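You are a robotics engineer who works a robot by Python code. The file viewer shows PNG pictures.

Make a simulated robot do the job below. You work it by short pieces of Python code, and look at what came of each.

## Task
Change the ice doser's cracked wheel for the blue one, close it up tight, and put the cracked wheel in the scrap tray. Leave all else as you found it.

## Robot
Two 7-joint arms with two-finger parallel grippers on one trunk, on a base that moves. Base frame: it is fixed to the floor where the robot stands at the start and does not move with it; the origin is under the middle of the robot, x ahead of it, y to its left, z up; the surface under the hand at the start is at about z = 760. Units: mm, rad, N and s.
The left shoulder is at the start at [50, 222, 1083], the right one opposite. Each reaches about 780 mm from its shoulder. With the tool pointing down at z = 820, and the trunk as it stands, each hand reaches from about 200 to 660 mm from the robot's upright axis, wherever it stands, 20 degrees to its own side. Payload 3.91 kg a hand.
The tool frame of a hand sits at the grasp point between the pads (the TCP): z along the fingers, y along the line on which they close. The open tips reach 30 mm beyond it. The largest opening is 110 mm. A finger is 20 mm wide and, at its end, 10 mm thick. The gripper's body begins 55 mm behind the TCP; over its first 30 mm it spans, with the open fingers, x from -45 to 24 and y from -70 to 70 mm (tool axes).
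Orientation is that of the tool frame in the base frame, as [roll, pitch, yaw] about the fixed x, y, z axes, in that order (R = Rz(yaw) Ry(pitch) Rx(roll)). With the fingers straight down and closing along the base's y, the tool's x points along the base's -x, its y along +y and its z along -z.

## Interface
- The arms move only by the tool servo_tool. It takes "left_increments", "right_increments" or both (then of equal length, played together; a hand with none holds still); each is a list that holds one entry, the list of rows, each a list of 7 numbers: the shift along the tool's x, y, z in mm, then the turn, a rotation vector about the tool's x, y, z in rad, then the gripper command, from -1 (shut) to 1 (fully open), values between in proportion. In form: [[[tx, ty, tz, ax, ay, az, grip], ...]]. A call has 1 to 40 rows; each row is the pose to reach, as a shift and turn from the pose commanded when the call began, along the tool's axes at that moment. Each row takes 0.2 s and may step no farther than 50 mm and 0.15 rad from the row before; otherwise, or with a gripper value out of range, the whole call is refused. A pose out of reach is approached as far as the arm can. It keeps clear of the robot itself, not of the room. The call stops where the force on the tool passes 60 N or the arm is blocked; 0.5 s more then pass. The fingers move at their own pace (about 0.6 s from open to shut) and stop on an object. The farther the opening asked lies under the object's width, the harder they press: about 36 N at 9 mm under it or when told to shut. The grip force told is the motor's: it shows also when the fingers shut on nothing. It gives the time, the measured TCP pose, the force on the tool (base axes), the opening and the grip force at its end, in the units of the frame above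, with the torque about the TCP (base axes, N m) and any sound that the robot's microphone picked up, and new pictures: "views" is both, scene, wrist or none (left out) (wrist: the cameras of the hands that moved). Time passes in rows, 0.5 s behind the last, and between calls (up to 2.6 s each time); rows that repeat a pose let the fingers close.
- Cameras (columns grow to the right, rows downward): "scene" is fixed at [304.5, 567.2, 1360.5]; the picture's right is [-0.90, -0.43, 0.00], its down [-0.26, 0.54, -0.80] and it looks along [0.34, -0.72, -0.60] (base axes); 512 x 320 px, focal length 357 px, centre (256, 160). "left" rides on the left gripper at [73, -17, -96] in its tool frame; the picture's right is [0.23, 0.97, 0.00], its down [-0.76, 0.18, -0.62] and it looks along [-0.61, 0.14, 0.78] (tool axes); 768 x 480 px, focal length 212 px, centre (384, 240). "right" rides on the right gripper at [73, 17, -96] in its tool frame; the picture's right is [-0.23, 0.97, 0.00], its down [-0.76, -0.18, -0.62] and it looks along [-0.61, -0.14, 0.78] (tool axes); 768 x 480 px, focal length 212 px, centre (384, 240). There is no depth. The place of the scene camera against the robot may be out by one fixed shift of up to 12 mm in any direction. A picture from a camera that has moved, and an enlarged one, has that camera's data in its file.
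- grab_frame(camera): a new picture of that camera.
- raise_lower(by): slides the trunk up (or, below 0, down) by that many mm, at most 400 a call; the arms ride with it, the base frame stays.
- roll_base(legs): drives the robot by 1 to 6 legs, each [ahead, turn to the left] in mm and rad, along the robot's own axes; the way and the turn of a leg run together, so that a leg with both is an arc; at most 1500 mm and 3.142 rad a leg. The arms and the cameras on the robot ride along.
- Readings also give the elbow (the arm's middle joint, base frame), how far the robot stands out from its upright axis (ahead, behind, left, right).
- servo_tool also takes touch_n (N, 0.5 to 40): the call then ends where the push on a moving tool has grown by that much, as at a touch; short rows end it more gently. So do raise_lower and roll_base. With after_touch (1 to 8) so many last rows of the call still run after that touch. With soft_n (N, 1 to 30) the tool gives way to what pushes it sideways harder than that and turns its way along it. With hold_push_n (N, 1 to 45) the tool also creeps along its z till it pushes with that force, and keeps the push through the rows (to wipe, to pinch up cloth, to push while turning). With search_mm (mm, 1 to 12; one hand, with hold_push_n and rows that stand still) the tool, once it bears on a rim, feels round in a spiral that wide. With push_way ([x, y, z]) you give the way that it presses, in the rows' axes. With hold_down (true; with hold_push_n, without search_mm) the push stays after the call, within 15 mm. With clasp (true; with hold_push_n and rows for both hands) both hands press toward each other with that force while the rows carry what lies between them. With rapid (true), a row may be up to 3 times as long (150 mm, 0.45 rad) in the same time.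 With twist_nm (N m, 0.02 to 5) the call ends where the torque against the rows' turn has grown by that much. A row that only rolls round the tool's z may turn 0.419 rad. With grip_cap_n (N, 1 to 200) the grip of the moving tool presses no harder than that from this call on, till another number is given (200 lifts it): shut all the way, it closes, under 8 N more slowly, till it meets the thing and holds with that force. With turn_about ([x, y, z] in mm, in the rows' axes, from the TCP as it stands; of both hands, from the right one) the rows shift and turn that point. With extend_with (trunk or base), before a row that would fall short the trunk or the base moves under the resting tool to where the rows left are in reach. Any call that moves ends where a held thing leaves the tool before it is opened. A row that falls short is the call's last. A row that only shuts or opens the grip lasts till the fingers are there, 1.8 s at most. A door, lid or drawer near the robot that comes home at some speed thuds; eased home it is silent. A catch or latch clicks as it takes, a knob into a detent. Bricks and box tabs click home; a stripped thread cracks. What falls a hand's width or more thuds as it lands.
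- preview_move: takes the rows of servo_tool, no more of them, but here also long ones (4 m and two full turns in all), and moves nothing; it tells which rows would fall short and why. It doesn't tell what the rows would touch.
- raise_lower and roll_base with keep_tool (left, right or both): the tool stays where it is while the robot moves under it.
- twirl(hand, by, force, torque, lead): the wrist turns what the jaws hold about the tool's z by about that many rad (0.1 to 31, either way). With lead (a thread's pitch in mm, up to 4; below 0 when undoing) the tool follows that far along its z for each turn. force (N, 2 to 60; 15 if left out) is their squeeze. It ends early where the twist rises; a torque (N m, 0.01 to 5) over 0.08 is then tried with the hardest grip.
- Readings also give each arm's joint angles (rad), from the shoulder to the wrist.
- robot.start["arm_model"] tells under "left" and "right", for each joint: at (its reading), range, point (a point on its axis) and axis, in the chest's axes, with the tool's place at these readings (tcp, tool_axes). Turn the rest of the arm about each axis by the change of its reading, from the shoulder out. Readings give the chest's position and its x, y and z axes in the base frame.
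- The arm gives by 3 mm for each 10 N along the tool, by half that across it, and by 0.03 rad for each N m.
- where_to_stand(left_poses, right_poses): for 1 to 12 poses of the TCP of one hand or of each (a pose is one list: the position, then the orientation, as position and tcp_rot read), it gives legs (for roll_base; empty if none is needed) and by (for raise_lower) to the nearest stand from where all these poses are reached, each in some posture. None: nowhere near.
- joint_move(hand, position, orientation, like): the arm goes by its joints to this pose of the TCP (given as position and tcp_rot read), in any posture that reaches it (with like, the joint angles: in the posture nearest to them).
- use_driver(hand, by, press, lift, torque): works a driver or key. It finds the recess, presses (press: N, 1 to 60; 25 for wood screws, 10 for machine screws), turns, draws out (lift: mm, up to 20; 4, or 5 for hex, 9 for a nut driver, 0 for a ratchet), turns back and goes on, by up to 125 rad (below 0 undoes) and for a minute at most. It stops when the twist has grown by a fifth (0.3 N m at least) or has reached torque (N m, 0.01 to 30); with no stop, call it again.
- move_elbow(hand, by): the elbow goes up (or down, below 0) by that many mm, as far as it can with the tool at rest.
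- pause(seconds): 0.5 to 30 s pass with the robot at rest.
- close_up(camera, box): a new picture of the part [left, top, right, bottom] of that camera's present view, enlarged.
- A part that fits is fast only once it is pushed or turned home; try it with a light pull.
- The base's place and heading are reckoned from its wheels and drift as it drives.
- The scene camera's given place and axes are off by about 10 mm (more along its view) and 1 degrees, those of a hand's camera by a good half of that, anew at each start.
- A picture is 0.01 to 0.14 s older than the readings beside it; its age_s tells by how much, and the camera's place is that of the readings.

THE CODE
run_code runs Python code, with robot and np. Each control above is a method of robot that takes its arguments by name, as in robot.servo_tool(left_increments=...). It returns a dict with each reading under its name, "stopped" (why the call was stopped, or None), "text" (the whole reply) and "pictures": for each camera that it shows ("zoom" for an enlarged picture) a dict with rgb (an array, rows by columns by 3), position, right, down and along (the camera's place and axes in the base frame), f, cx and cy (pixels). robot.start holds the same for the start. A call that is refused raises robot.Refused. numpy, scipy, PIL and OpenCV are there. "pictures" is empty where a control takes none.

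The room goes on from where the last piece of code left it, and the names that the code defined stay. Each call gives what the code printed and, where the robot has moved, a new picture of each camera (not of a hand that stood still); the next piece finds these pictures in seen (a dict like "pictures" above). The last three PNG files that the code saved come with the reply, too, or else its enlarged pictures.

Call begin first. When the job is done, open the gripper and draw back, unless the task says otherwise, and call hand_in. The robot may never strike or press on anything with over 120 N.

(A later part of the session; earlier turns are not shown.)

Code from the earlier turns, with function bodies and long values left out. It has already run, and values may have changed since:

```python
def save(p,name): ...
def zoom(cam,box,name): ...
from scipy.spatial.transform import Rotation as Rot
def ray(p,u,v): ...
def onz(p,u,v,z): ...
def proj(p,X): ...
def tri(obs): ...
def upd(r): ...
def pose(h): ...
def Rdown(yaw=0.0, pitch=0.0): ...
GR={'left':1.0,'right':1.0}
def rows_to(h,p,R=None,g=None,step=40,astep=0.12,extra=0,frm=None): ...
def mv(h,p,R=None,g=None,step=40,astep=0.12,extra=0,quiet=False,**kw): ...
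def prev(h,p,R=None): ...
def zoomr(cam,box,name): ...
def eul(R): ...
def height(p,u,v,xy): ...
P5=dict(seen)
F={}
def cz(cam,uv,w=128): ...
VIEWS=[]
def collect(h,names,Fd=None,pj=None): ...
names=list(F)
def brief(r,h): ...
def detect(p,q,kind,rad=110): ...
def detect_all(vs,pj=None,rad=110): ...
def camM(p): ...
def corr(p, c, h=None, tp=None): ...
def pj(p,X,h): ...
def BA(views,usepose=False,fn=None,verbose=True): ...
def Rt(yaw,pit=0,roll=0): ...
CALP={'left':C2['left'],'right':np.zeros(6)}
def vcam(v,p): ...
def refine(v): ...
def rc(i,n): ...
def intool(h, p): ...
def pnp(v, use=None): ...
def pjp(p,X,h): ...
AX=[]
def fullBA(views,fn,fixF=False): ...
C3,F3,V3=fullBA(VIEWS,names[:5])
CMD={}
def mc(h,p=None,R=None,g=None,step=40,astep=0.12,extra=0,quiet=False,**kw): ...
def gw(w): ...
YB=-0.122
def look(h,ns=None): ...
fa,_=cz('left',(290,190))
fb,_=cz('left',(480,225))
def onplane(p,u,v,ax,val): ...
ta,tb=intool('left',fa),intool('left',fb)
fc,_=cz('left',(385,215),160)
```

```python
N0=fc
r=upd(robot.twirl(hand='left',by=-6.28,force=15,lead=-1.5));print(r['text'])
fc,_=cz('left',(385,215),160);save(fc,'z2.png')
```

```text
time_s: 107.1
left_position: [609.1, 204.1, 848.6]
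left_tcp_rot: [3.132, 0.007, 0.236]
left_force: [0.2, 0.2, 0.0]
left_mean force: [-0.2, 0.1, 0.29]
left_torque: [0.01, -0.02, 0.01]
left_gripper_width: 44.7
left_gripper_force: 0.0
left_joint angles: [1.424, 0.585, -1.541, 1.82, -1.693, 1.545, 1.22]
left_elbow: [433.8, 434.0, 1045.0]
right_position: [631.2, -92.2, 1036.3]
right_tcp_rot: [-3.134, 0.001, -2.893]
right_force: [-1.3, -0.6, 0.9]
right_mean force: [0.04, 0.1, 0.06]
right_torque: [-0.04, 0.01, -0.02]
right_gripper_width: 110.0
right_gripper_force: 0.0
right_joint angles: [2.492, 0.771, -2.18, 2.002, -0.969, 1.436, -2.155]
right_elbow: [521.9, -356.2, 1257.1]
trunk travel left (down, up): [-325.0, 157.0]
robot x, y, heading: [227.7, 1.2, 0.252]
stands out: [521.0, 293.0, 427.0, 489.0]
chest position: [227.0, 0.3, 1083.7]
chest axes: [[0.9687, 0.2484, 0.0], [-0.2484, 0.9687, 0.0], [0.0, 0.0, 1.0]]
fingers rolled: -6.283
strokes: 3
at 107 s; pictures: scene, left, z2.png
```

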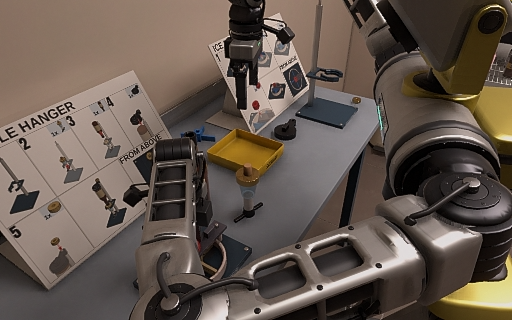

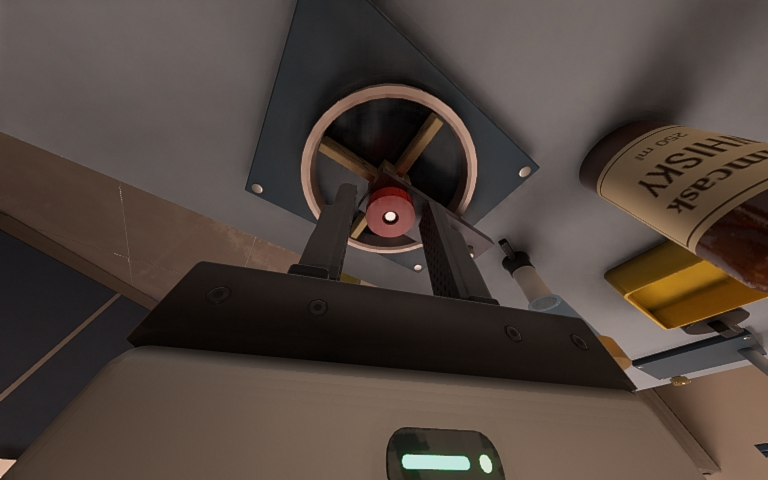

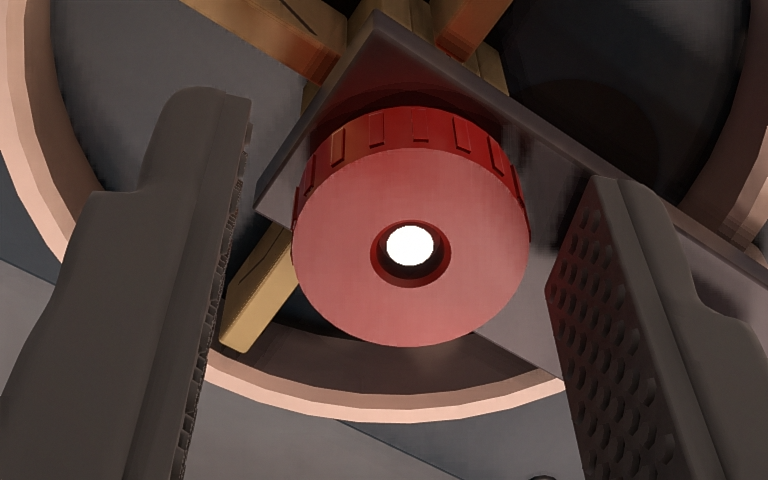

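```python
def tw(h,**kw):
    r=upd(robot.twirl(hand=h,**kw));brief(r,h);print({k:r[k] for k in r if k in('fingers rolled','strokes')});CMD[h]=pose(h);return r
r=tw('left',by=-18.85,force=15,lead=-1.5)
fc,_=cz('left',(385,215),160);save(fc,'z2.png')
```

```text
left pos [608.9, 204.1, 852.3] rot [3.141, 0.015, 1.631] F [0.2, 0.0, -0.2] T [-0.06, -0.01, -0.02] w 44.7 gf 0.1 stop None t 177.2
   ! fingers rolled: -17.104
   ! strokes: 6
{'fingers rolled': -17.104, 'strokes': 6}
at 177 s; pictures: scene, left, z2.png
```

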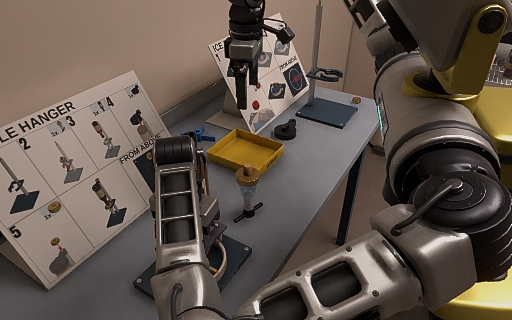

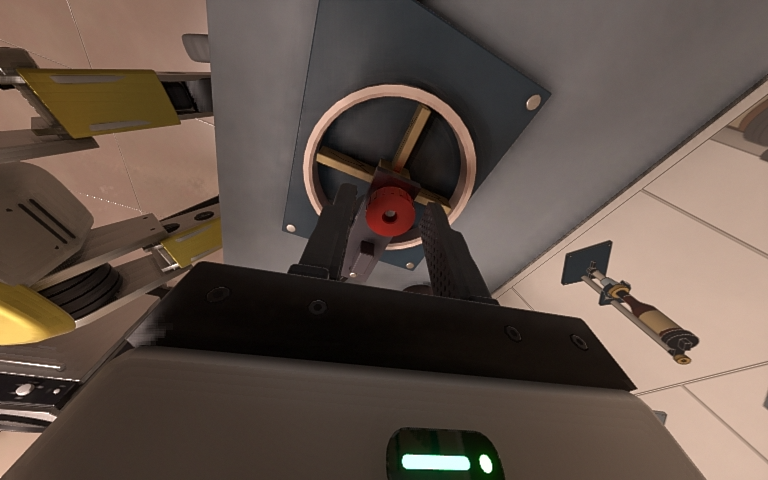

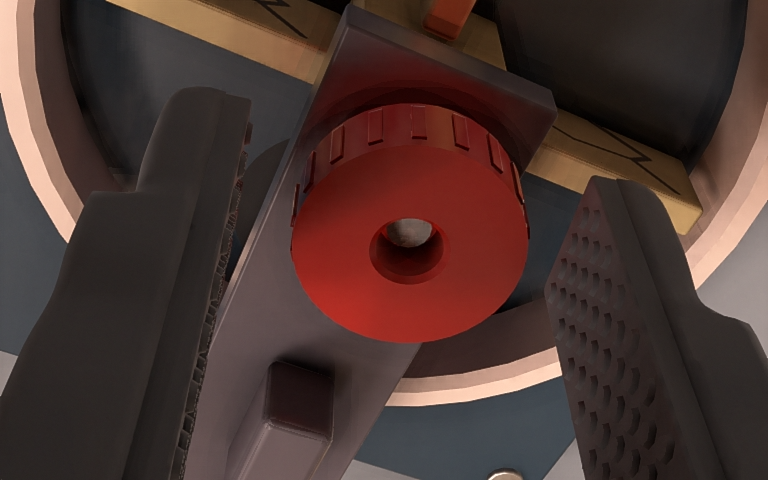

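```python
p,R=pose('left')
r=mc('left',[609,203.9,p[2]-0.7],Rdown(Rot.from_matrix(R@np.diag([-1.,1,-1])).as_euler('xyz')[2]))
r=tw('left',by=-15.7,force=15,lead=-1.25)
fc,_=cz('left',(385,215),160);save(fc,'z2.png')
```

```text
left pos [608.9, 204.5, 852.3] rot [3.141, 0.001, 1.63] F [1.3, 0.3, 0.1] T [-0.04, -0.01, -0.01] w 28.1 gf 35.2 stop None t 178.1
   ! left joints allow a turn about the tool's z of: [5.585, -0.524]
left pos [607.8, 202.3, 859.0] rot [-3.139, -0.001, 1.8] F [0.5, 0.5, -0.3] T [0.05, -0.01, 0.02] w 28.6 gf 13.5 stop it has come off its thread and is still held t 193.7
   ! fingers rolled: -3.316
   ! strokes: 2
   ! stopped: it has come off its thread and is still held
{'fingers rolled': -3.316, 'strokes': 2}
at 194 s; pictures: scene, left, z2.png
```

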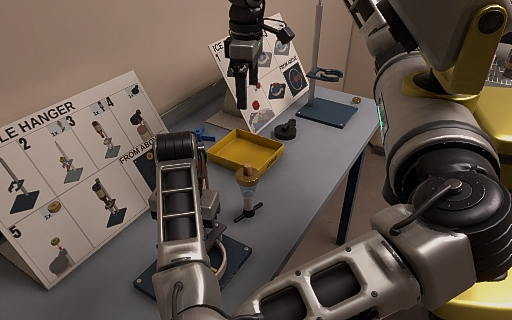

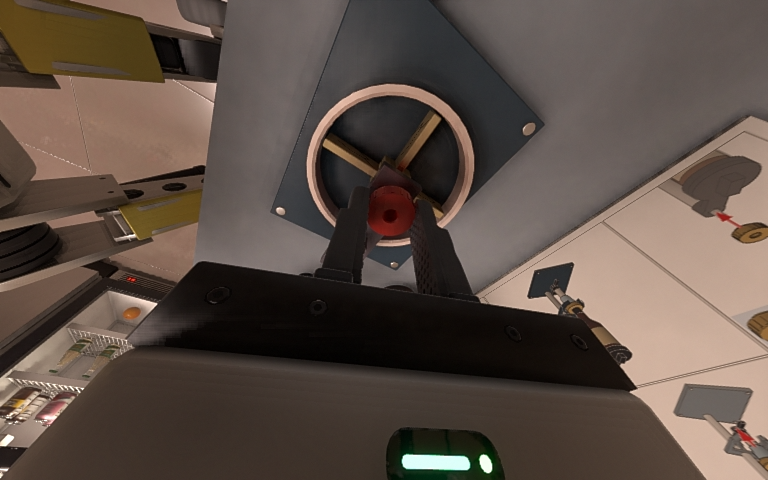

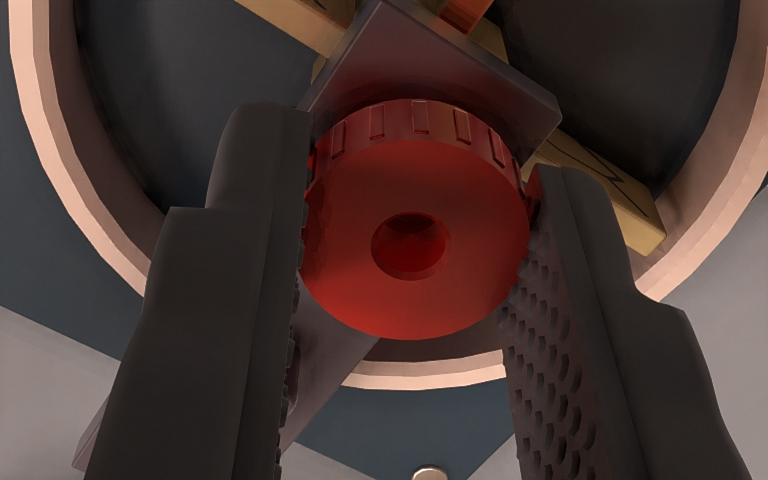

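```python
NUT_IN=fc
GR['left']=-1
p,R=pose('left')
r=mc('left',p+[0,0,20],step=4,grip_cap_n=20)
r=mc('left',[609,204,910])
def yawof(R): return float(Rot.from_matrix(R@np.diag([-1.,1,-1])).as_euler('xyz')[2])
r=mc('left',[609,230,920],Rdown(3.0),quiet=True)
r=mc('left',[609,250,920],Rdown(1.5),quiet=True)
r=mc('left',[620,330,920],Rdown(0),views='wrist')
print('table corner',onz(P5['left'],526,165,762).round(),onz(P5['left'],402,279,762).round())
```

```text
left pos [607.1, 204.0, 878.9] rot [-3.139, 0.001, 1.8] F [-0.3, -0.5, -1.1] T [-0.01, 0.01, 0.01] w 28.2 gf 20.7 stop None t 195.2
   ! left joints allow a turn about the tool's z of: [5.76, -0.175]
left pos [610.1, 204.2, 908.1] rot [-3.141, 0.0, 1.801] F [0.3, -0.6, 0.5] T [-0.05, -0.02, -0.02] w 28.2 gf 20.9 stop None t 195.8
   ! left joints allow a turn about the tool's z of: [5.76, -0.175]
left pos [620.3, 329.5, 918.1] rot [-3.138, 0.001, -3.136] F [-0.9, -0.1, 0.2] T [0.01, 0.01, 0.01] w 28.2 gf 20.9 stop None t 205.7
   ! left joints allow a turn about the tool's z of: [0.349, -5.411]
table corner [499. 526. 762.] [809. 491. 762.]
at 206 s; pictures: scene, left
```

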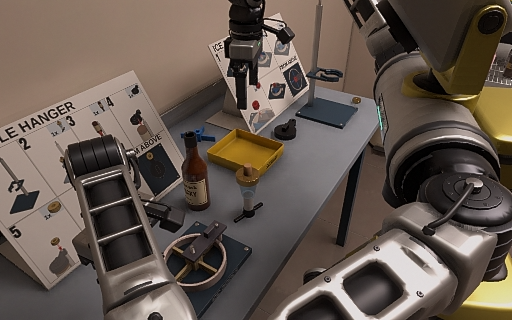

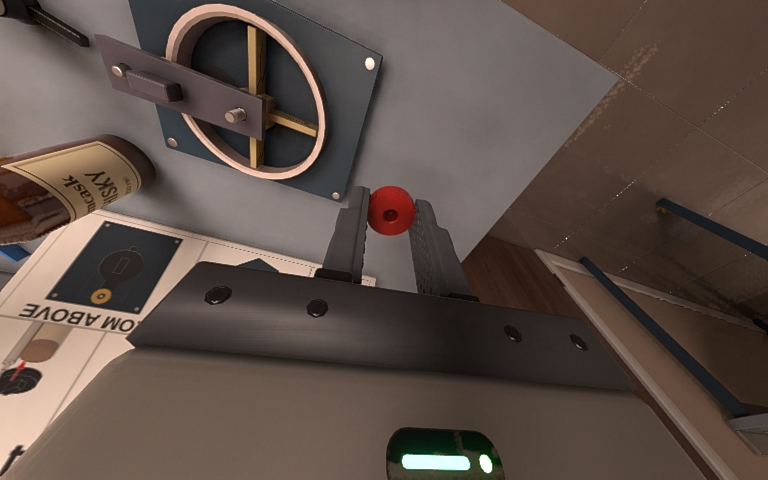

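```python
r=mc('left',[575,380,880],quiet=True)
r=mc('left',[575,380,806],step=20)
r=mc('left',[575,380,788],step=1,touch_n=2.5)
NUTP=pose('left')
r=upd(robot.pause(seconds=0.6));print(r['left_mean force'],r['left_position'])
```

```text
left pos [574.6, 381.8, 806.9] rot [-3.138, 0.003, -3.136] F [0.6, -0.3, 0.4] T [0.0, 0.01, -0.03] w 28.2 gf 20.9 stop None t 207.8
   ! left joints allow a turn about the tool's z of: [0.349, -5.585]
CMD reset
left pos [576.3, 380.0, 792.4] rot [-3.138, 0.001, -3.136] F [0.3, -0.3, -0.2] T [0.0, -0.05, 0.01] w 28.2 gf 20.9 stop stopped in row 15 (left hand): the force on the tool changed by as much as was asked; the commanded pose now lies on the row's line, as far along as the tool got t 211.2
   ! left joints allow a turn about the tool's z of: [0.349, -5.585]
   ! stopped in row 15 (left hand): the force on the tool changed by as much as was asked; the commanded pose now lies on the row's line, as far along as the tool got
[0.23, 0.01, 0.05] [576.3, 380.1, 792.4]
at 212 s; pictures: scene, left
```

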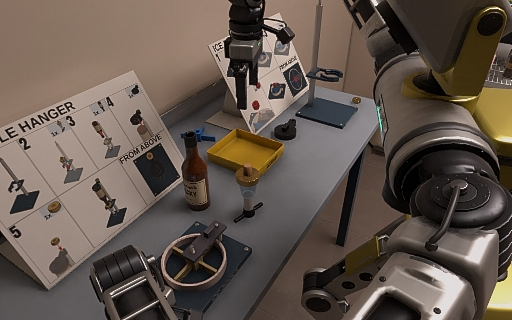

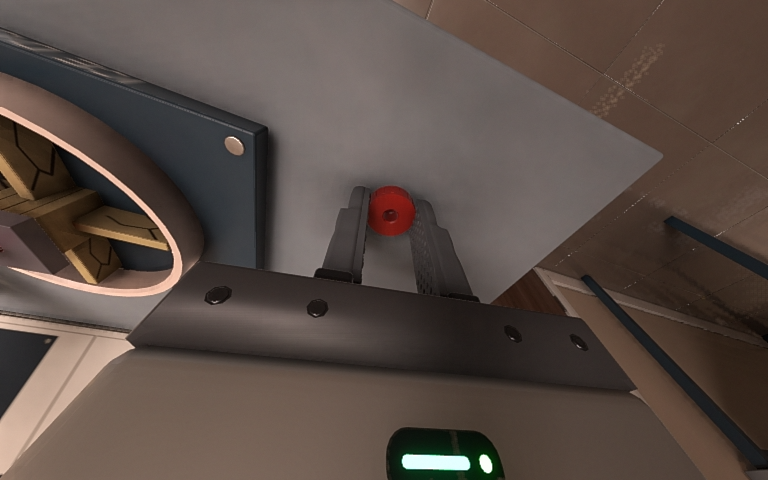

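```python
fc,_=cz('left',(385,215),160);NUT_T=fc
r=mc('left',g=gw(50),extra=3)
fc,_=cz('left',(385,215),160);save(fc,'z2.png')
p,R=CMD['left']
r=mc('left',p+[0,0,100],step=20,quiet=True)
r=mc('left',[605,200,900],Rdown(YB+np.pi/2),g=gw(36),quiet=True)
r=mc('left',[602.7,152.9,885])
p,R=look('left')
```

```text
left pos [576.4, 379.6, 792.3] rot [-3.138, 0.001, -3.136] F [1.1, -0.4, -0.5] T [0.0, -0.05, 0.03] w 50.4 gf 0.1 stop None t 213.0
   ! left joints allow a turn about the tool's z of: [0.349, -5.585]
left pos [603.8, 155.6, 884.1] rot [3.141, 0.005, -1.696] F [-0.7, 0.9, -0.6] T [0.0, 0.0, 0.01] w 36.0 gf 0.1 stop None t 218.6
   ! left joints allow a turn about the tool's z of: [2.443, -3.665]
22 left [603.6 155.2 884.1] [ 72.4  -15.06 -96.37] [ 0.2263  0.9741 -0.0012] [-0.7622  0.1764 -0.6228] [-0.6064  0.1419  0.7824]
  cam tcp [603.03 154.74 883.14] cmd [602.7 152.9 885. ] rot err [ 0.0054 -0.0015 -0.0022] ['s1', 's2', 's4']
at 220 s; pictures: scene, left, z2.png, z1.png
```

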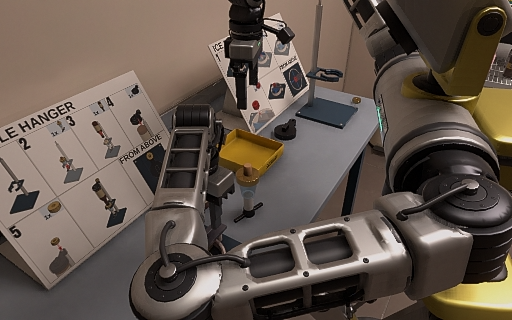

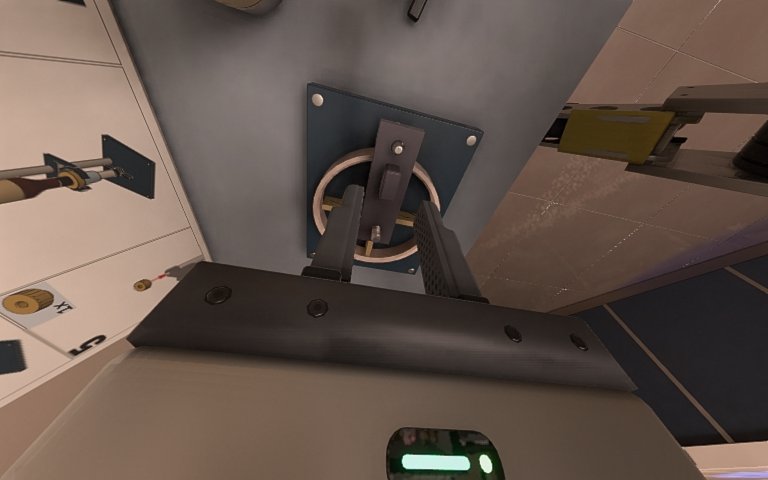

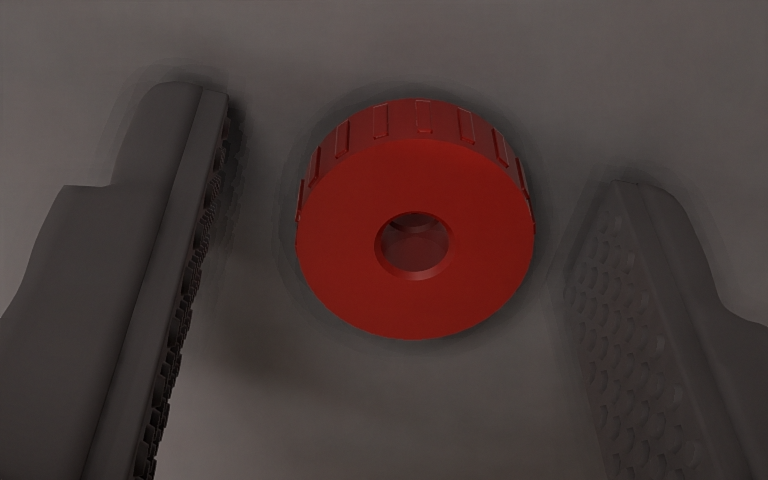

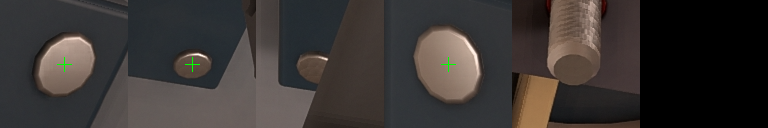

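```python
CMD['left']=(p,R)
r=mc('left',[605,190,940],quiet=True)
r=mc('left',[605,200,940],Rdown(YB+np.pi),quiet=True)
r=mc('left',[605,190,930],Rdown(YB+1.5*np.pi),quiet=True)
r=mc('left',[602.7,152.9,872])
p,R=look('left')
bz,_=cz('left',(392,165),240);save(bz,'z2.png')
```

```text
left pos [602.4, 151.9, 873.7] rot [3.14, 0.003, 1.449] F [-0.7, -0.4, 0.1] T [-0.02, -0.01, -0.03] w 36.0 gf 0.1 stop None t 227.6
   ! left joints allow a turn about the tool's z of: [5.585, -0.349]
23 left [602.3 151.5 873.4] [ 74.37 -19.44 -96.55] [2.285e-01 9.735e-01 2.000e-04] [-0.76    0.1784 -0.625 ] [-0.6084  0.1428  0.7807]
  cam tcp [603.14 151.36 872.96] cmd [602.7 152.9 872. ] rot err [-0.0012 -0.0014 -0.0042] ['s1', 'stud']
at 229 s; pictures: scene, left, z1.png, z2.png
```

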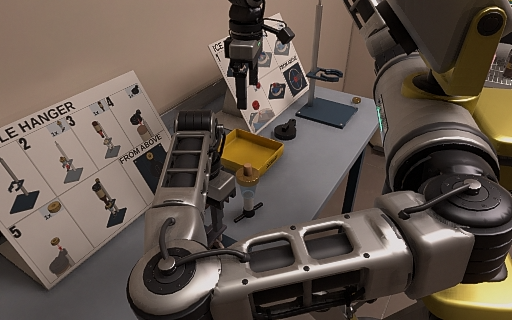

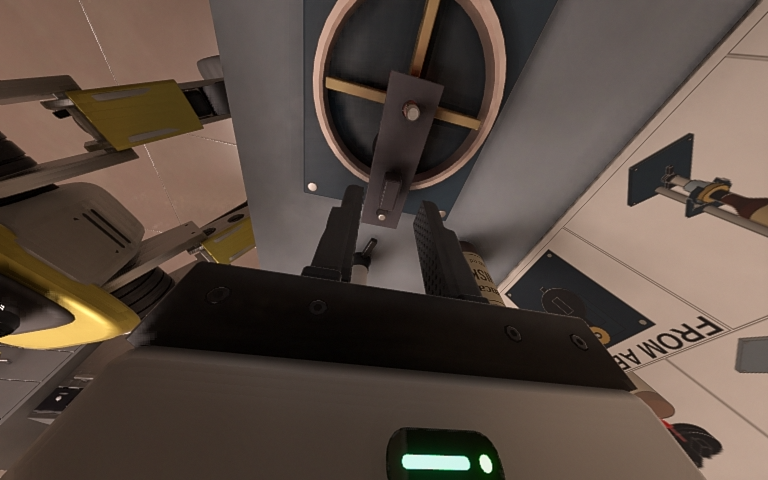

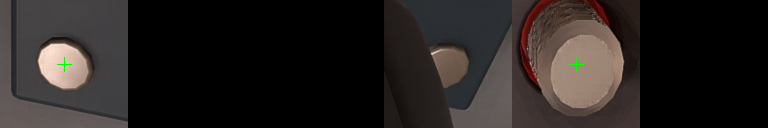

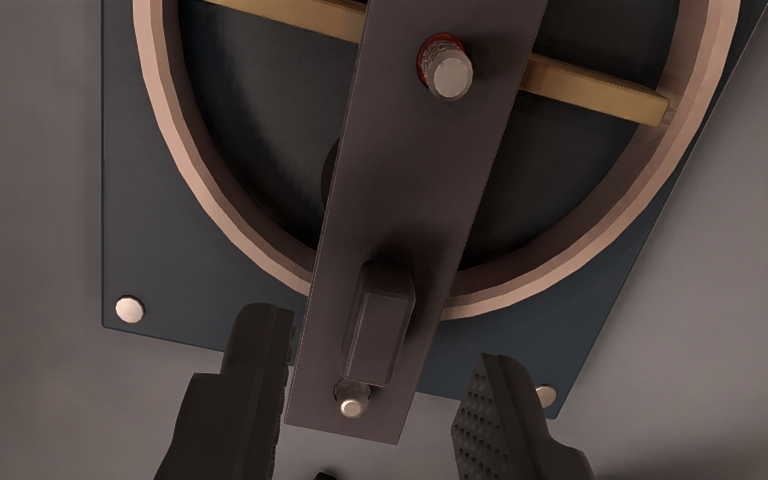

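```python
names=['s1','s2','s3','s4']
t=intool('left',bz)
zt=873.3
for n,uv,z in [('h1',(363,291),828.6),('h2',(412,298),828.6),('h3',(389,386),828.6),('h4',(343,377),828.6),('stud',(452,78),829.8),('pin',(351,408),819.4),('b1',(285,424),813.7),('b2',(399,444),813.7),('s1',(129.5,309),775.5)]:
    print(n,onplane(t,*uv,2,zt-z).round(2))
p,R=CMD['left'];print('expected stud',(R.T@(F['stud']-p)).round(2),'s1',(R.T@(F['s1']-p)).round(2),'pin',(R.T@(F['pin']-p)).round(2))
```

```text
h1 [10.39 -5.5  44.7 ]
h2 [11.32  5.08 44.7 ]
h3 [-10.95   6.03  44.7 ]
h4 [-11.12  -5.    44.7 ]
stud [52.49  0.11 43.5 ]
pin [-24.91   0.06  53.9 ]
b1 [-37.79 -15.37  59.6 ]
b2 [-37.    16.52  59.6 ]
s1 [-34.21 -66.52  97.8 ]
expected stud [51.43  0.08 42.19] s1 [-35.4  -65.73  96.53] pin [-25.24  -0.11  52.64]
at 229 s; pictures: none, as the robot has not moved
```

```python
p,R=CMD['left'];CMD['left']=(np.array([602.7,151.9,873.3]),R)
r=mc('left',[602.7,151.9,846.3],step=4,touch_n=4)
r=mc('left',g=-1,extra=4,grip_cap_n=200)
BR_G=CMD['left'];BR_Gm=pose('left')
BZ0,_=cz('left',(392,180),240);save(BZ0,'z1.png')
for dz in (2,6,12,20):
    r=mc('left',BR_G[0]+[0,0,dz],step=2,touch_n=10)
    if r['stopped']:break
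BZ1,_=cz('left',(392,180),240);save(BZ1,'z2.png')
```

```text
left pos [599.1, 152.1, 846.5] rot [3.14, 0.003, 1.448] F [0.2, -0.6, 0.2] T [0.01, 0.0, 0.01] w 36.0 gf 0.1 stop None t 230.5
   ! left joints allow a turn about the tool's z of: [5.585, -0.349]
left pos [601.5, 152.6, 847.1] rot [3.132, 0.005, 1.45] F [1.8, 0.0, 0.5] T [-0.02, -0.11, 0.01] w 11.1 gf 35.8 stop None t 231.8
   ! left joints allow a turn about the tool's z of: [5.585, -0.349]
left pos [601.3, 153.1, 848.9] rot [3.136, 0.003, 1.45] F [2.1, 0.3, -0.6] T [0.04, -0.06, 0.03] w 11.1 gf 35.9 stop None t 232.5
   ! left joints allow a turn about the tool's z of: [5.585, -0.349]
left pos [601.4, 152.8, 852.8] rot [3.135, 0.004, 1.452] F [3.2, -0.9, -1.1] T [0.0, -0.09, 0.08] w 11.0 gf 35.7 stop None t 233.2
   ! left joints allow a turn about the tool's z of: [5.585, -0.349]
left pos [601.9, 151.1, 859.0] rot [3.135, 0.004, 1.45] F [2.9, -0.4, -1.8] T [-0.01, -0.1, 0.03] w 11.0 gf 35.6 stop None t 234.1
   ! left joints allow a turn about the tool's z of: [5.585, -0.349]
left pos [601.0, 151.5, 866.7] rot [3.136, 0.004, 1.446] F [2.3, 0.5, -1.3] T [-0.03, -0.09, -0.12] w 11.0 gf 35.5 stop None t 235.3
   ! left joints allow a turn about the tool's z of: [5.585, -0.349]
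at 235 s; pictures: scene, left, z1.png, z2.png
```

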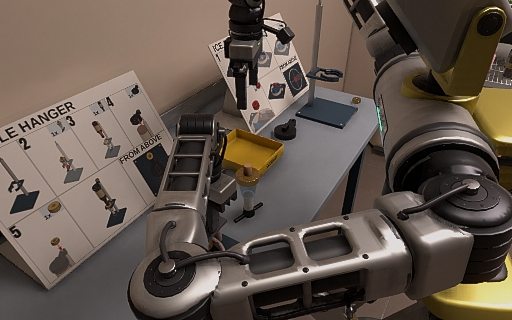

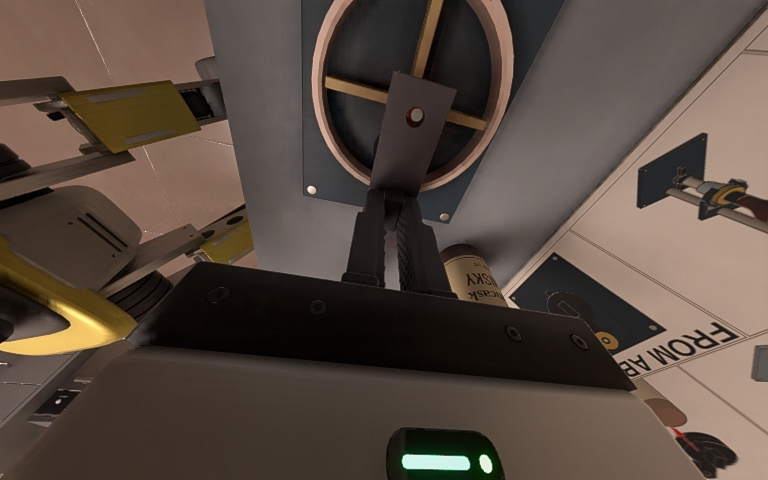

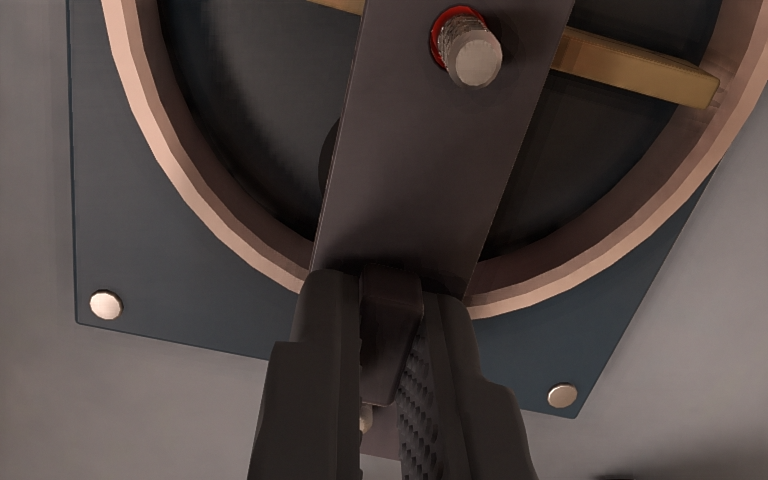

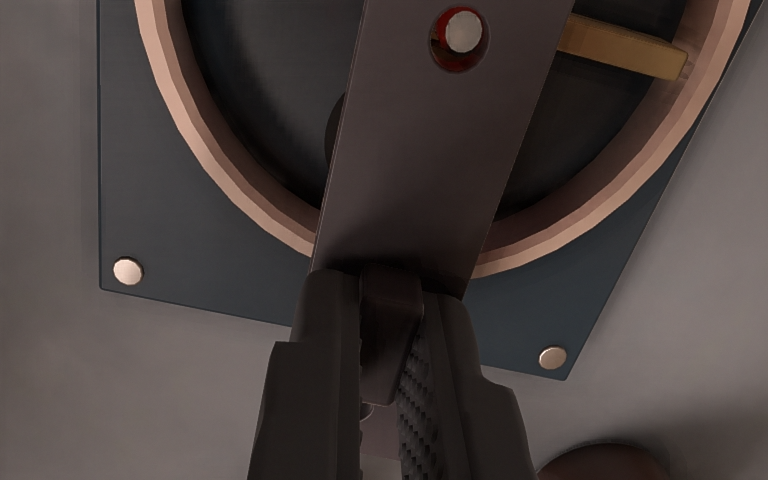

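```python
r=mc('left',BR_G[0]+[0,0,32],step=2,touch_n=10)
r=mc('left',BR_G[0]+[0,0,60],step=10)
BZ2,_=cz('left',(392,180),240);save(BZ2,'z1.png')
r=mc('left',[609,230,920],quiet=True)
p,R=look('left')
sz,_=cz('left',pjp(robot.grab_frame(camera='left')['pictures']['left'],[609,204,800],'left'),128);save(sz,'z2.png')
```

```text
left pos [601.2, 152.6, 879.4] rot [3.139, 0.003, 1.449] F [-0.4, -0.5, 0.3] T [-0.01, 0.01, -0.02] w 11.0 gf 36.0 stop None t 236.9
   ! left joints allow a turn about the tool's z of: [5.585, -0.349]
left pos [600.7, 151.4, 906.6] rot [3.14, 0.003, 1.449] F [0.7, -0.3, 0.0] T [-0.01, -0.01, -0.01] w 11.0 gf 36.0 stop None t 237.9
   ! left joints allow a turn about the tool's z of: [5.585, -0.349]
24 left [607.8 229.3 920.5] [ 73.32 -19.13 -95.45] [2.279e-01 9.736e-01 9.000e-04] [-0.7622  0.179  -0.6221] [-0.6059  0.1411  0.7829]
  cam tcp [607.15 228.66 920.1 ] cmd [609. 230. 920.] rot err [ 0.0003 -0.003  -0.0004] ['s1', 's2', 's3']
at 240 s; pictures: scene, left, z1.png, z2.png
```

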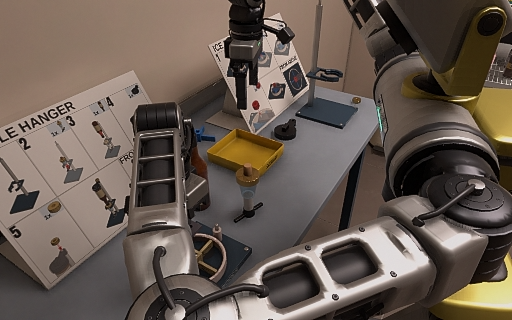

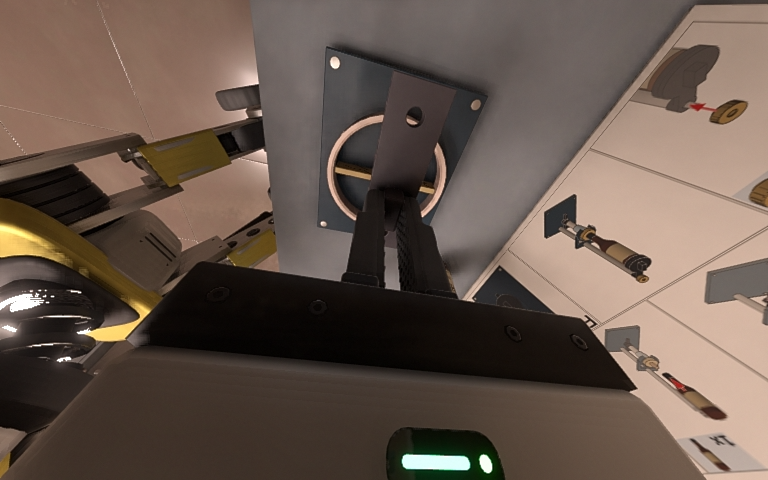

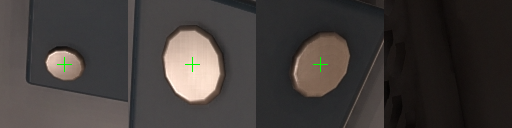

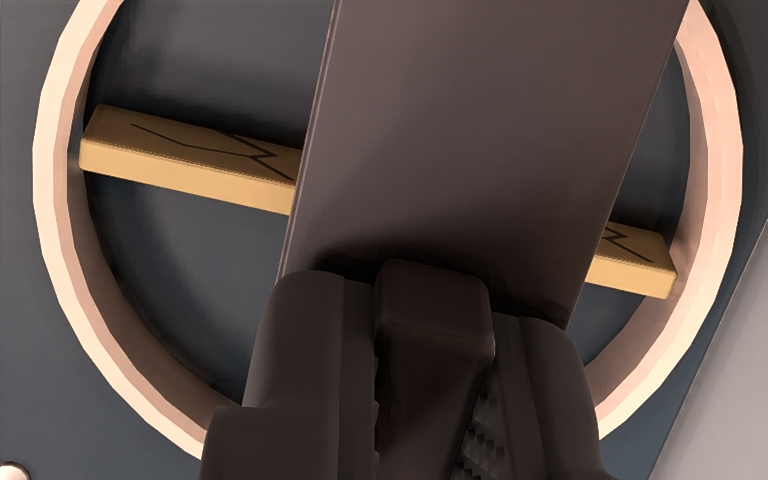

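```python
CMD['left']=(p,R)
def lookz(h,X,w=128,name=None):
    # a zoom at X with a camera pose refined on the screws
    p,R=look(h)
    z,_=cz(h,pjp(VIEWS[-1]['cur'],X,h),w)
    if name:save(z,name)
    return corr(z,CALP[h],h,(p,R))
r=mc('left',[600,285,900],Rdown(3.0),quiet=True)
H1=lookz('left',[609,204,805],128,'z2.png')
r=mc('left',[610,300,910],Rdown(1.5),quiet=True)
r=mc('left',[630,290,890],Rdown(0),quiet=True)
H2=lookz('left',[609,204,805],128,'z3.png')
```

```text
25 left [600.6 284.9 899.5] [ 68.91 -18.83 -96.83] [2.277e-01 9.737e-01 5.000e-04] [-0.7615  0.1784 -0.6232] [-0.607   0.1415  0.782 ]
  cam tcp [599.8  285.68 900.26] cmd [600. 285. 900.] rot err [-0.0042  0.006   0.0001] ['s3', 's4']
26 left [631.1 291.1 890.3] [ 74.84 -17.14 -95.8 ] [ 0.2292  0.9734 -0.0012] [-0.7624  0.1788 -0.622 ] [-0.6052  0.1435  0.783 ]
  cam tcp [630.36 290.92 890.99] cmd [630. 290. 890.] rot err [ 0.0006  0.0035 -0.0011] ['s2', 's4']
at 251 s; pictures: scene, left, z2.png, z1.png, z3.png
```

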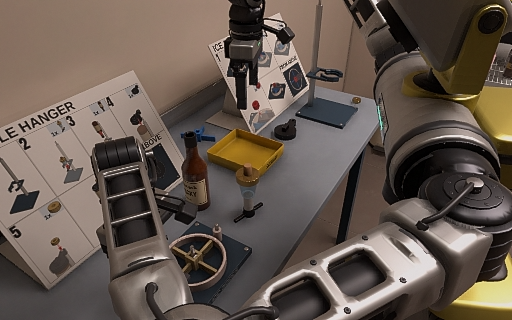

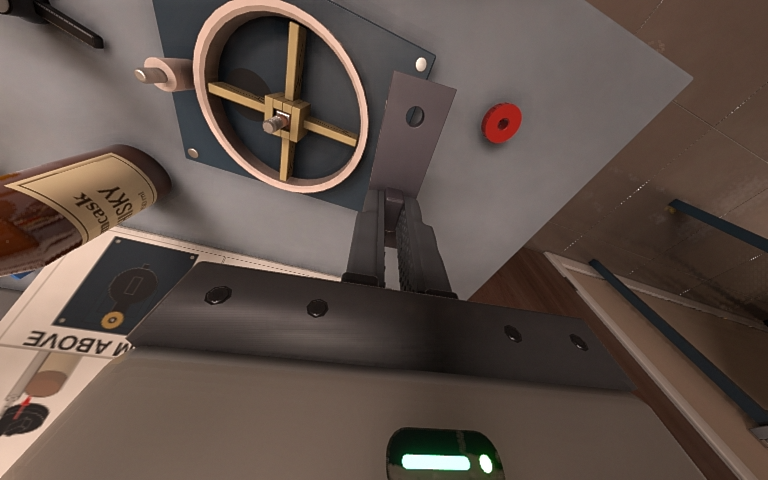

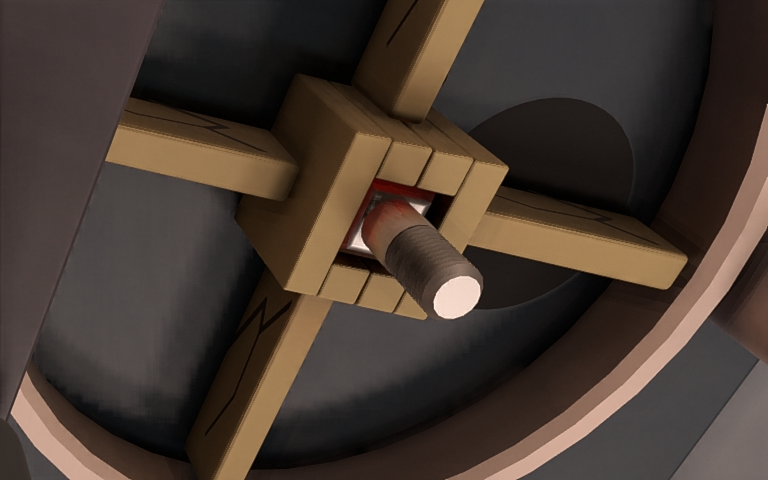

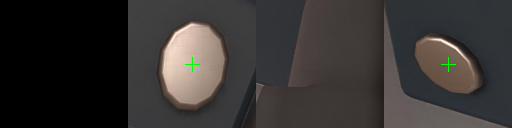

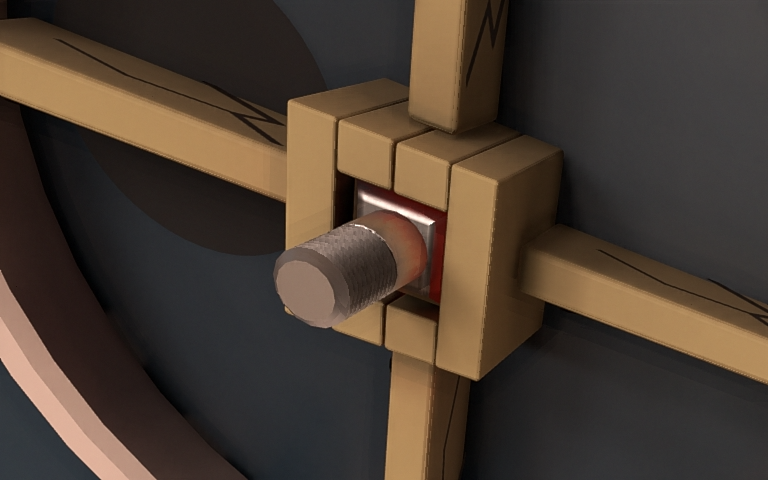

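```python
HC={}
for n,a_,b_ in [('A',(358,131),(479,380)),('B',(508,166),(286,313)),('C',(425,319),(288,100)),('D',(286,289),(498,183)),('stud',(457,297),(304,291))]:
    X,e=tri([(H1,*a_),(H2,*b_)]);HC[n]=X;print(n,X.round(2),e)
c=sum(HC[n] for n in 'ABCD')/4;print('centre',c.round(2),[round(float(np.linalg.norm(HC[a]-HC[b])),1) for a,b in ('AB','BC','CD','DA')])
d=HC['A']-HC['D']+HC['B']-HC['C'];d2=HC['A']-HC['B']+HC['D']-HC['C'];print('yaw',np.arctan2(d[1],d[0]),np.arctan2(d2[1],d2[0])-np.pi/2)
zt=c[2]
print('hole',[onz(H2,u,v,zt).round(1) for u,v in [(337,168),(447,209),(438,331)]],[onz(H1,u,v,zt).round(1) for u,v in [(376,177),(455,195),(333,262)]])
print('hub bottom',height(H2,563,150,HC['D'][:2]),height(H1,299,75,HC['A'][:2]))
print('vane top',height(H2,521,292,((HC['A']+HC['D'])/2)[:2]+[2.5,0]),height(H1,281,199,((HC['A']+HC['D'])/2)[:2]+[-2.5,0]))
X,e=tri([(H1,350,249),(H2,436,222)]);print('shaft top corner',X.round(1),e)
r=mc('left',[640,430,900],Rdown(0))
```

```text
A [622.34 214.23 805.44] [0.2, 0.2]
B [619.72 190.74 805.54] [0.0, 0.0]
C [595.99 193.33 805.43] [0.1, 0.1]
D [598.8  216.89 805.77] [0.3, 0.3]
stud [609.16 203.63 829.61] [0.0, 0.0]
centre [609.21 203.8  805.54] [23.6, 23.9, 23.7, 23.7]
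yaw -0.11059586597803756 -0.11509958264491216
hole [array([601.7, 198.4, 805.5]), array([603. , 211.1, 805.5]), array([617.4, 209.5, 805.5])] [array([616.4, 209.1, 805.5]), array([615. , 196.6, 805.5]), array([603.5, 210.8, 805.5])]
hub bottom [599. 217. 775.] [622. 214. 778.]
vane top [614. 216. 793.] [607. 216. 791.]
shaft top corner [605.2 208.8 804.2] [0.4, 0.4]
left pos [636.4, 432.9, 897.0] rot [-3.137, -0.005, 3.14] F [-0.1, -0.1, -1.4] T [-0.01, 0.02, -0.04] w 11.0 gf 36.6 stop None t 252.3
   ! left joints allow a turn about the tool's z of: [0.0, -5.76]
at 252 s; pictures: scene, left
```

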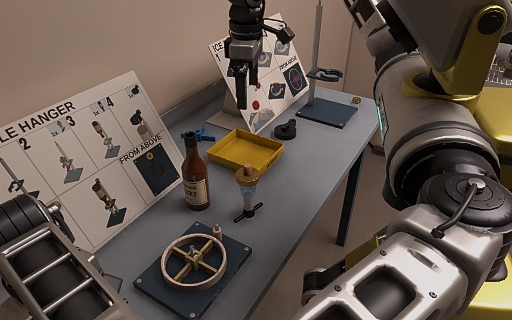

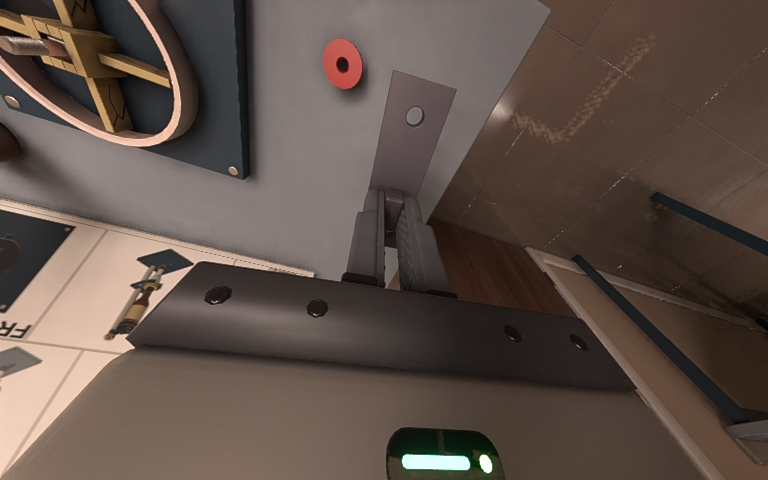

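```python
CMD['right']=pose('right');GR['right']=1
YH=-0.115
r=mc('right',[580,-50,1030],Rdown(0.25),quiet=True)
r=mc('right',[580,200,1030],Rdown(0.25))
print(r['right_elbow'],r['right_joint angles'])
r=mc('right',[630,210,960],Rdown(0.2))
print(r['right_elbow'],r['right_joint angles'])
nR=len(VIEWS)
v=collect('right',names,pj=pjp);detect_all([v],pjp,160)
```

```text
right pos [578.8, 199.7, 1030.4] rot [-3.139, -0.003, -2.892] F [0.2, -0.1, 0.2] T [0.01, 0.0, 0.0] w 110.0 gf 0.0 stop None t 254.9
   ! right joints allow a turn about the tool's z of: [2.443, -1.222]
[541.3, -84.3, 1263.7] [2.248, -0.152, -1.95, 1.297, -0.777, 1.377, -1.908]
right pos [628.2, 210.2, 960.6] rot [-3.137, -0.002, -2.938] F [-0.7, 0.2, 0.2] T [0.0, 0.01, -0.02] w 110.0 gf 0.0 stop None t 255.9
   ! right joints allow a turn about the tool's z of: [1.92, -1.047]
[561.2, -61.3, 1214.0] [2.07, -0.215, -2.075, 1.147, -0.845, 1.295, -1.969]
27 right [628.6 210.  961. ] [ 72.1   17.5  -95.35] [-0.2293  0.9733 -0.    ] [-0.7614 -0.1793 -0.6229] [-0.6064 -0.143   0.7822]
at 257 s; pictures: scene, right, z1.png
```

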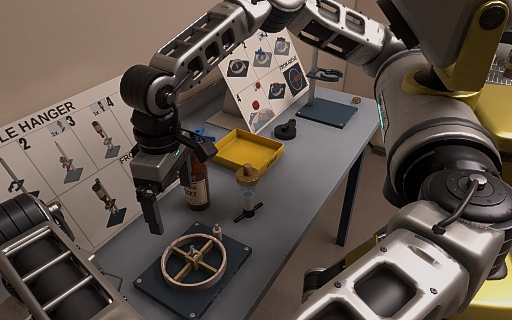

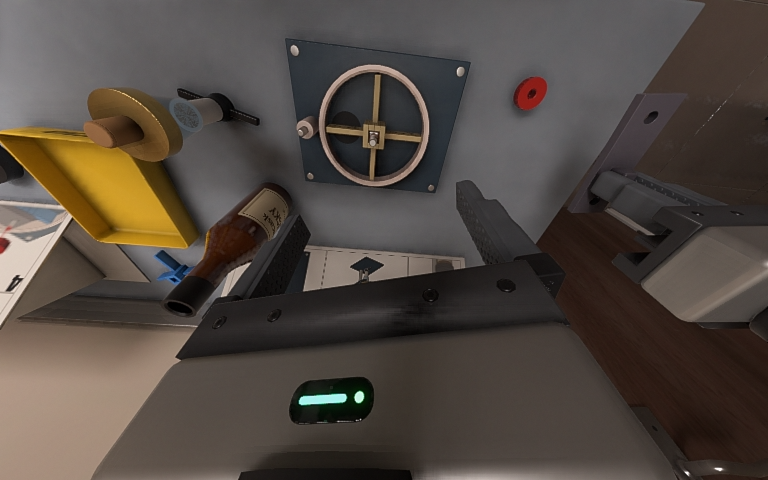

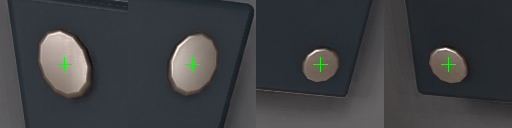

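```python
prev('right',[609,204,822],Rdown(YH))
def okmove(h,p,R):
    r=robot.preview_move(**{h+'_increments':[rows_to(h,p,R,frm=CMD[h])]})
    if 'every row is in reach' in r['text']:return True
    print(r['text']);return False
for pos,yaw,pit,roll in [((620,215,890),-0.1,0,0),((620,200,930),0.9,0,0),((620,215,900),-0.8,0,0),((610,205,900),-1.5,0,0),((590,215,900),0,0.45,0),((610,200,900),0,0,0.35),((610,205,930),0.2,-0.2,0),((609,204,875),YH,0,0)]:
    R=Rt(yaw,pit,roll)
    if okmove('right',pos,R):
        r=mc('right',pos,R,quiet=True);print(r['right_position'],r['right_force'],r['right_elbow'],r['right_joint angles']);collect('right',names,pj=pjp)
detect_all(VIEWS[nR:],pj,170)
```

```text
every row is in reach
[619.0, 215.5, 889.3] [0.0, -0.4, 0.3] [574.1, -53.9, 1179.3] [1.934, -0.234, -2.098, 1.199, -0.981, 1.183, -1.574]
28 right [618.7 214.9 891.1] [ 73.26  17.1  -95.47] [-0.2258  0.9742 -0.0017] [-0.7617 -0.1776 -0.6231] [-0.6072 -0.1394  0.7822]
[619.0, 201.7, 932.2] [-0.1, -0.3, -0.6] [586.7, -81.3, 1180.5] [1.923, -0.126, -1.915, 1.265, -1.114, 1.332, -2.52]
29 right [619.1 201.9 932.1] [ 73.04  16.57 -95.09] [-2.277e-01  9.737e-01  8.000e-04] [-0.7618 -0.1776 -0.623 ] [-0.6065 -0.1424  0.7821]
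[620.7, 215.3, 900.2] [0.3, -0.5, 0.7] [571.5, -53.8, 1185.9] [1.951, -0.229, -2.089, 1.19, -0.96, 1.201, -0.89]
30 right [620.5 215.4 900.1] [ 73.65  15.29 -96.52] [-0.2278  0.9738  0.0012] [-0.7631 -0.1778 -0.6213] [-0.6048 -0.1426  0.7836]
[609.8, 204.3, 899.9] [0.1, 0.1, -0.4] [571.2, -60.5, 1201.5] [2.012, -0.208, -2.126, 1.292, -0.916, 1.14, -0.161]
31 right [609.7 204.4 899.9] [ 72.59  15.5  -95.75] [-2.260e-01  9.741e-01 -8.000e-04] [-0.7635 -0.1776 -0.6209] [-0.6049 -0.1398  0.7839]
[589.5, 215.3, 902.4] [-0.1, 0.3, -0.1] [557.1, -39.6, 1198.0] [2.009, -0.281, -1.998, 1.517, -1.522, 1.244, -1.134]
32 right [589.4 215.3 902.2] [ 73.11  17.42 -96.64] [-2.286e-01  9.736e-01  4.000e-04] [-0.7599 -0.1782 -0.6251] [-0.6085 -0.1432  0.7806]
[607.7, 199.5, 901.2] [0.0, 0.9, -0.6] [557.7, -15.5, 1135.0] [1.791, -0.375, -1.953, 0.92, -1.157, 1.686, -1.689]
33 right [608.  199.6 901.2] [ 72.21  16.69 -96.61] [-0.2287  0.9735 -0.0011] [-0.7603 -0.1793 -0.6245] [-0.608  -0.1421  0.7811]
[607.9, 206.4, 929.9] [0.3, 1.0, 0.0] [591.9, -65.2, 1138.7] [1.775, -0.15, -1.766, 1.086, -1.096, 1.532, -1.902]
34 right [608.3 205.9 929.5] [ 73.07  15.65 -99.24] [-2.247e-01  9.744e-01 -5.000e-04] [-0.7622 -0.176  -0.623 ] [-0.6072 -0.1396  0.7822]
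[608.7, 204.1, 875.0] [-0.9, 0.2, -0.2] [595.1, -73.9, 1141.8] [1.798, -0.14, -1.927, 1.29, -1.239, 1.276, -1.433]
35 right [609.  204.  875.2] [ 71.91  17.25 -95.85] [-0.2267  0.974   0.0013] [-0.7611 -0.1764 -0.6242] [-0.6076 -0.1426  0.7814]
at 280 s; pictures: scene, right, z1.png
```

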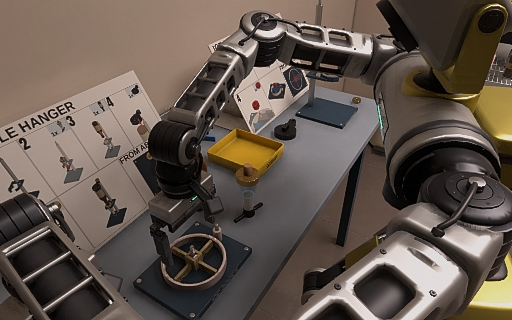

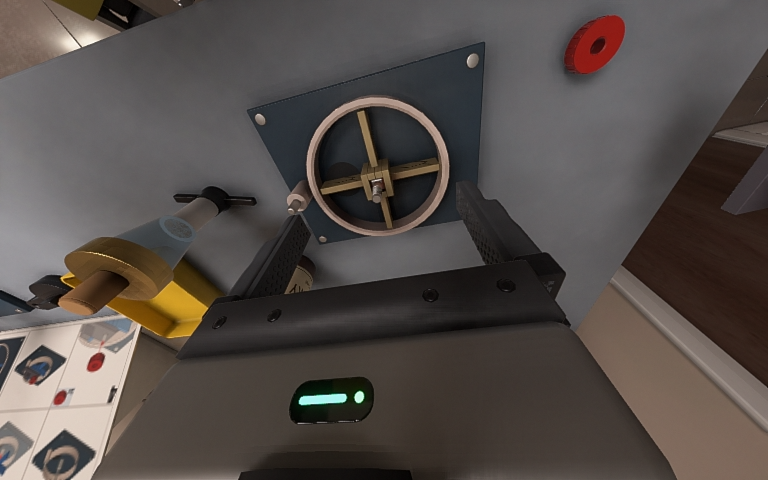

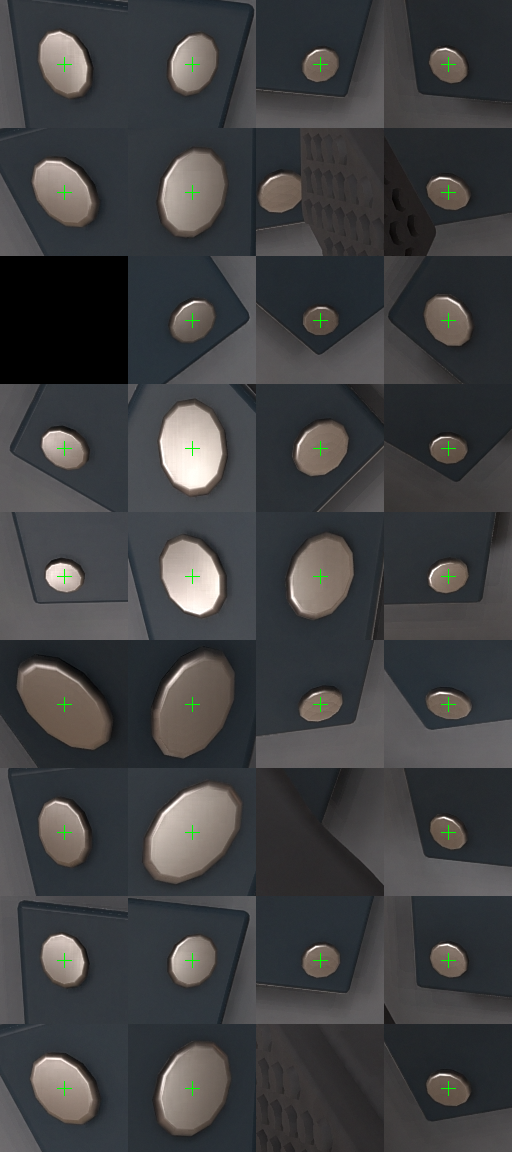

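```python
for v in VIEWS[22:nR]: v['uv'].pop('stud',None)
C4,F4,V4=fullBA(VIEWS,['s1','s2','s3','s4','stud'])
print(V4[nR:].round(3))
CALP['right']=C4['right']
ga,_=cz('right',(295,230));gb,_=cz('right',(470,195));save(ga,'z2.png');save(gb,'z3.png')
```

```text
rms 6.187 {'left': array([-4.444 ,  0.3668,  4.9831, -0.0126,  0.0056, -0.0063]), 'right': array([ 3.7680e-01, -1.8000e-01, -1.4194e+00,  1.2000e-03,  1.5000e-03,
        5.0000e-04])}
s1 [533.18 125.85 775.5 ]
s2 [553.63 297.31 776.42]
s3 [684.85 281.55 777.17]
s4 [664.42 110.74 776.94]
stud [609.03 203.93 829.8 ]
view sd [0.7984 0.8442 1.7959 0.0023 0.0025 0.0019]
[[-6.930e-01  2.438e+00  4.541e+00  6.000e-03  3.000e-03  2.000e-03]
 [-3.150e-01  5.570e-01  3.200e-01  2.000e-03  1.000e-03  3.000e-03]
 [-8.920e-01  9.000e-03  1.021e+00  0.000e+00  3.000e-03  5.000e-03]
 [ 1.114e+00  2.273e+00  5.835e+00  4.000e-03 -2.000e-03  4.000e-03]
 [ 2.832e+00  1.513e+00  6.137e+00  1.000e-03 -9.000e-03  4.000e-03]
 [-2.287e+00  2.151e+00  3.776e+00  5.000e-03  5.000e-03  4.000e-03]
 [-7.960e-01  2.904e+00  5.480e-01  7.000e-03  1.000e-03  4.000e-03]
 [-5.100e-02  1.531e+00  4.421e+00  6.000e-03 -1.000e-03  5.000e-03]
 [-1.840e-01  5.380e-01  4.380e-01  3.000e-03  1.000e-03  4.000e-03]]
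at 280 s; pictures: z2.png, z3.png
```

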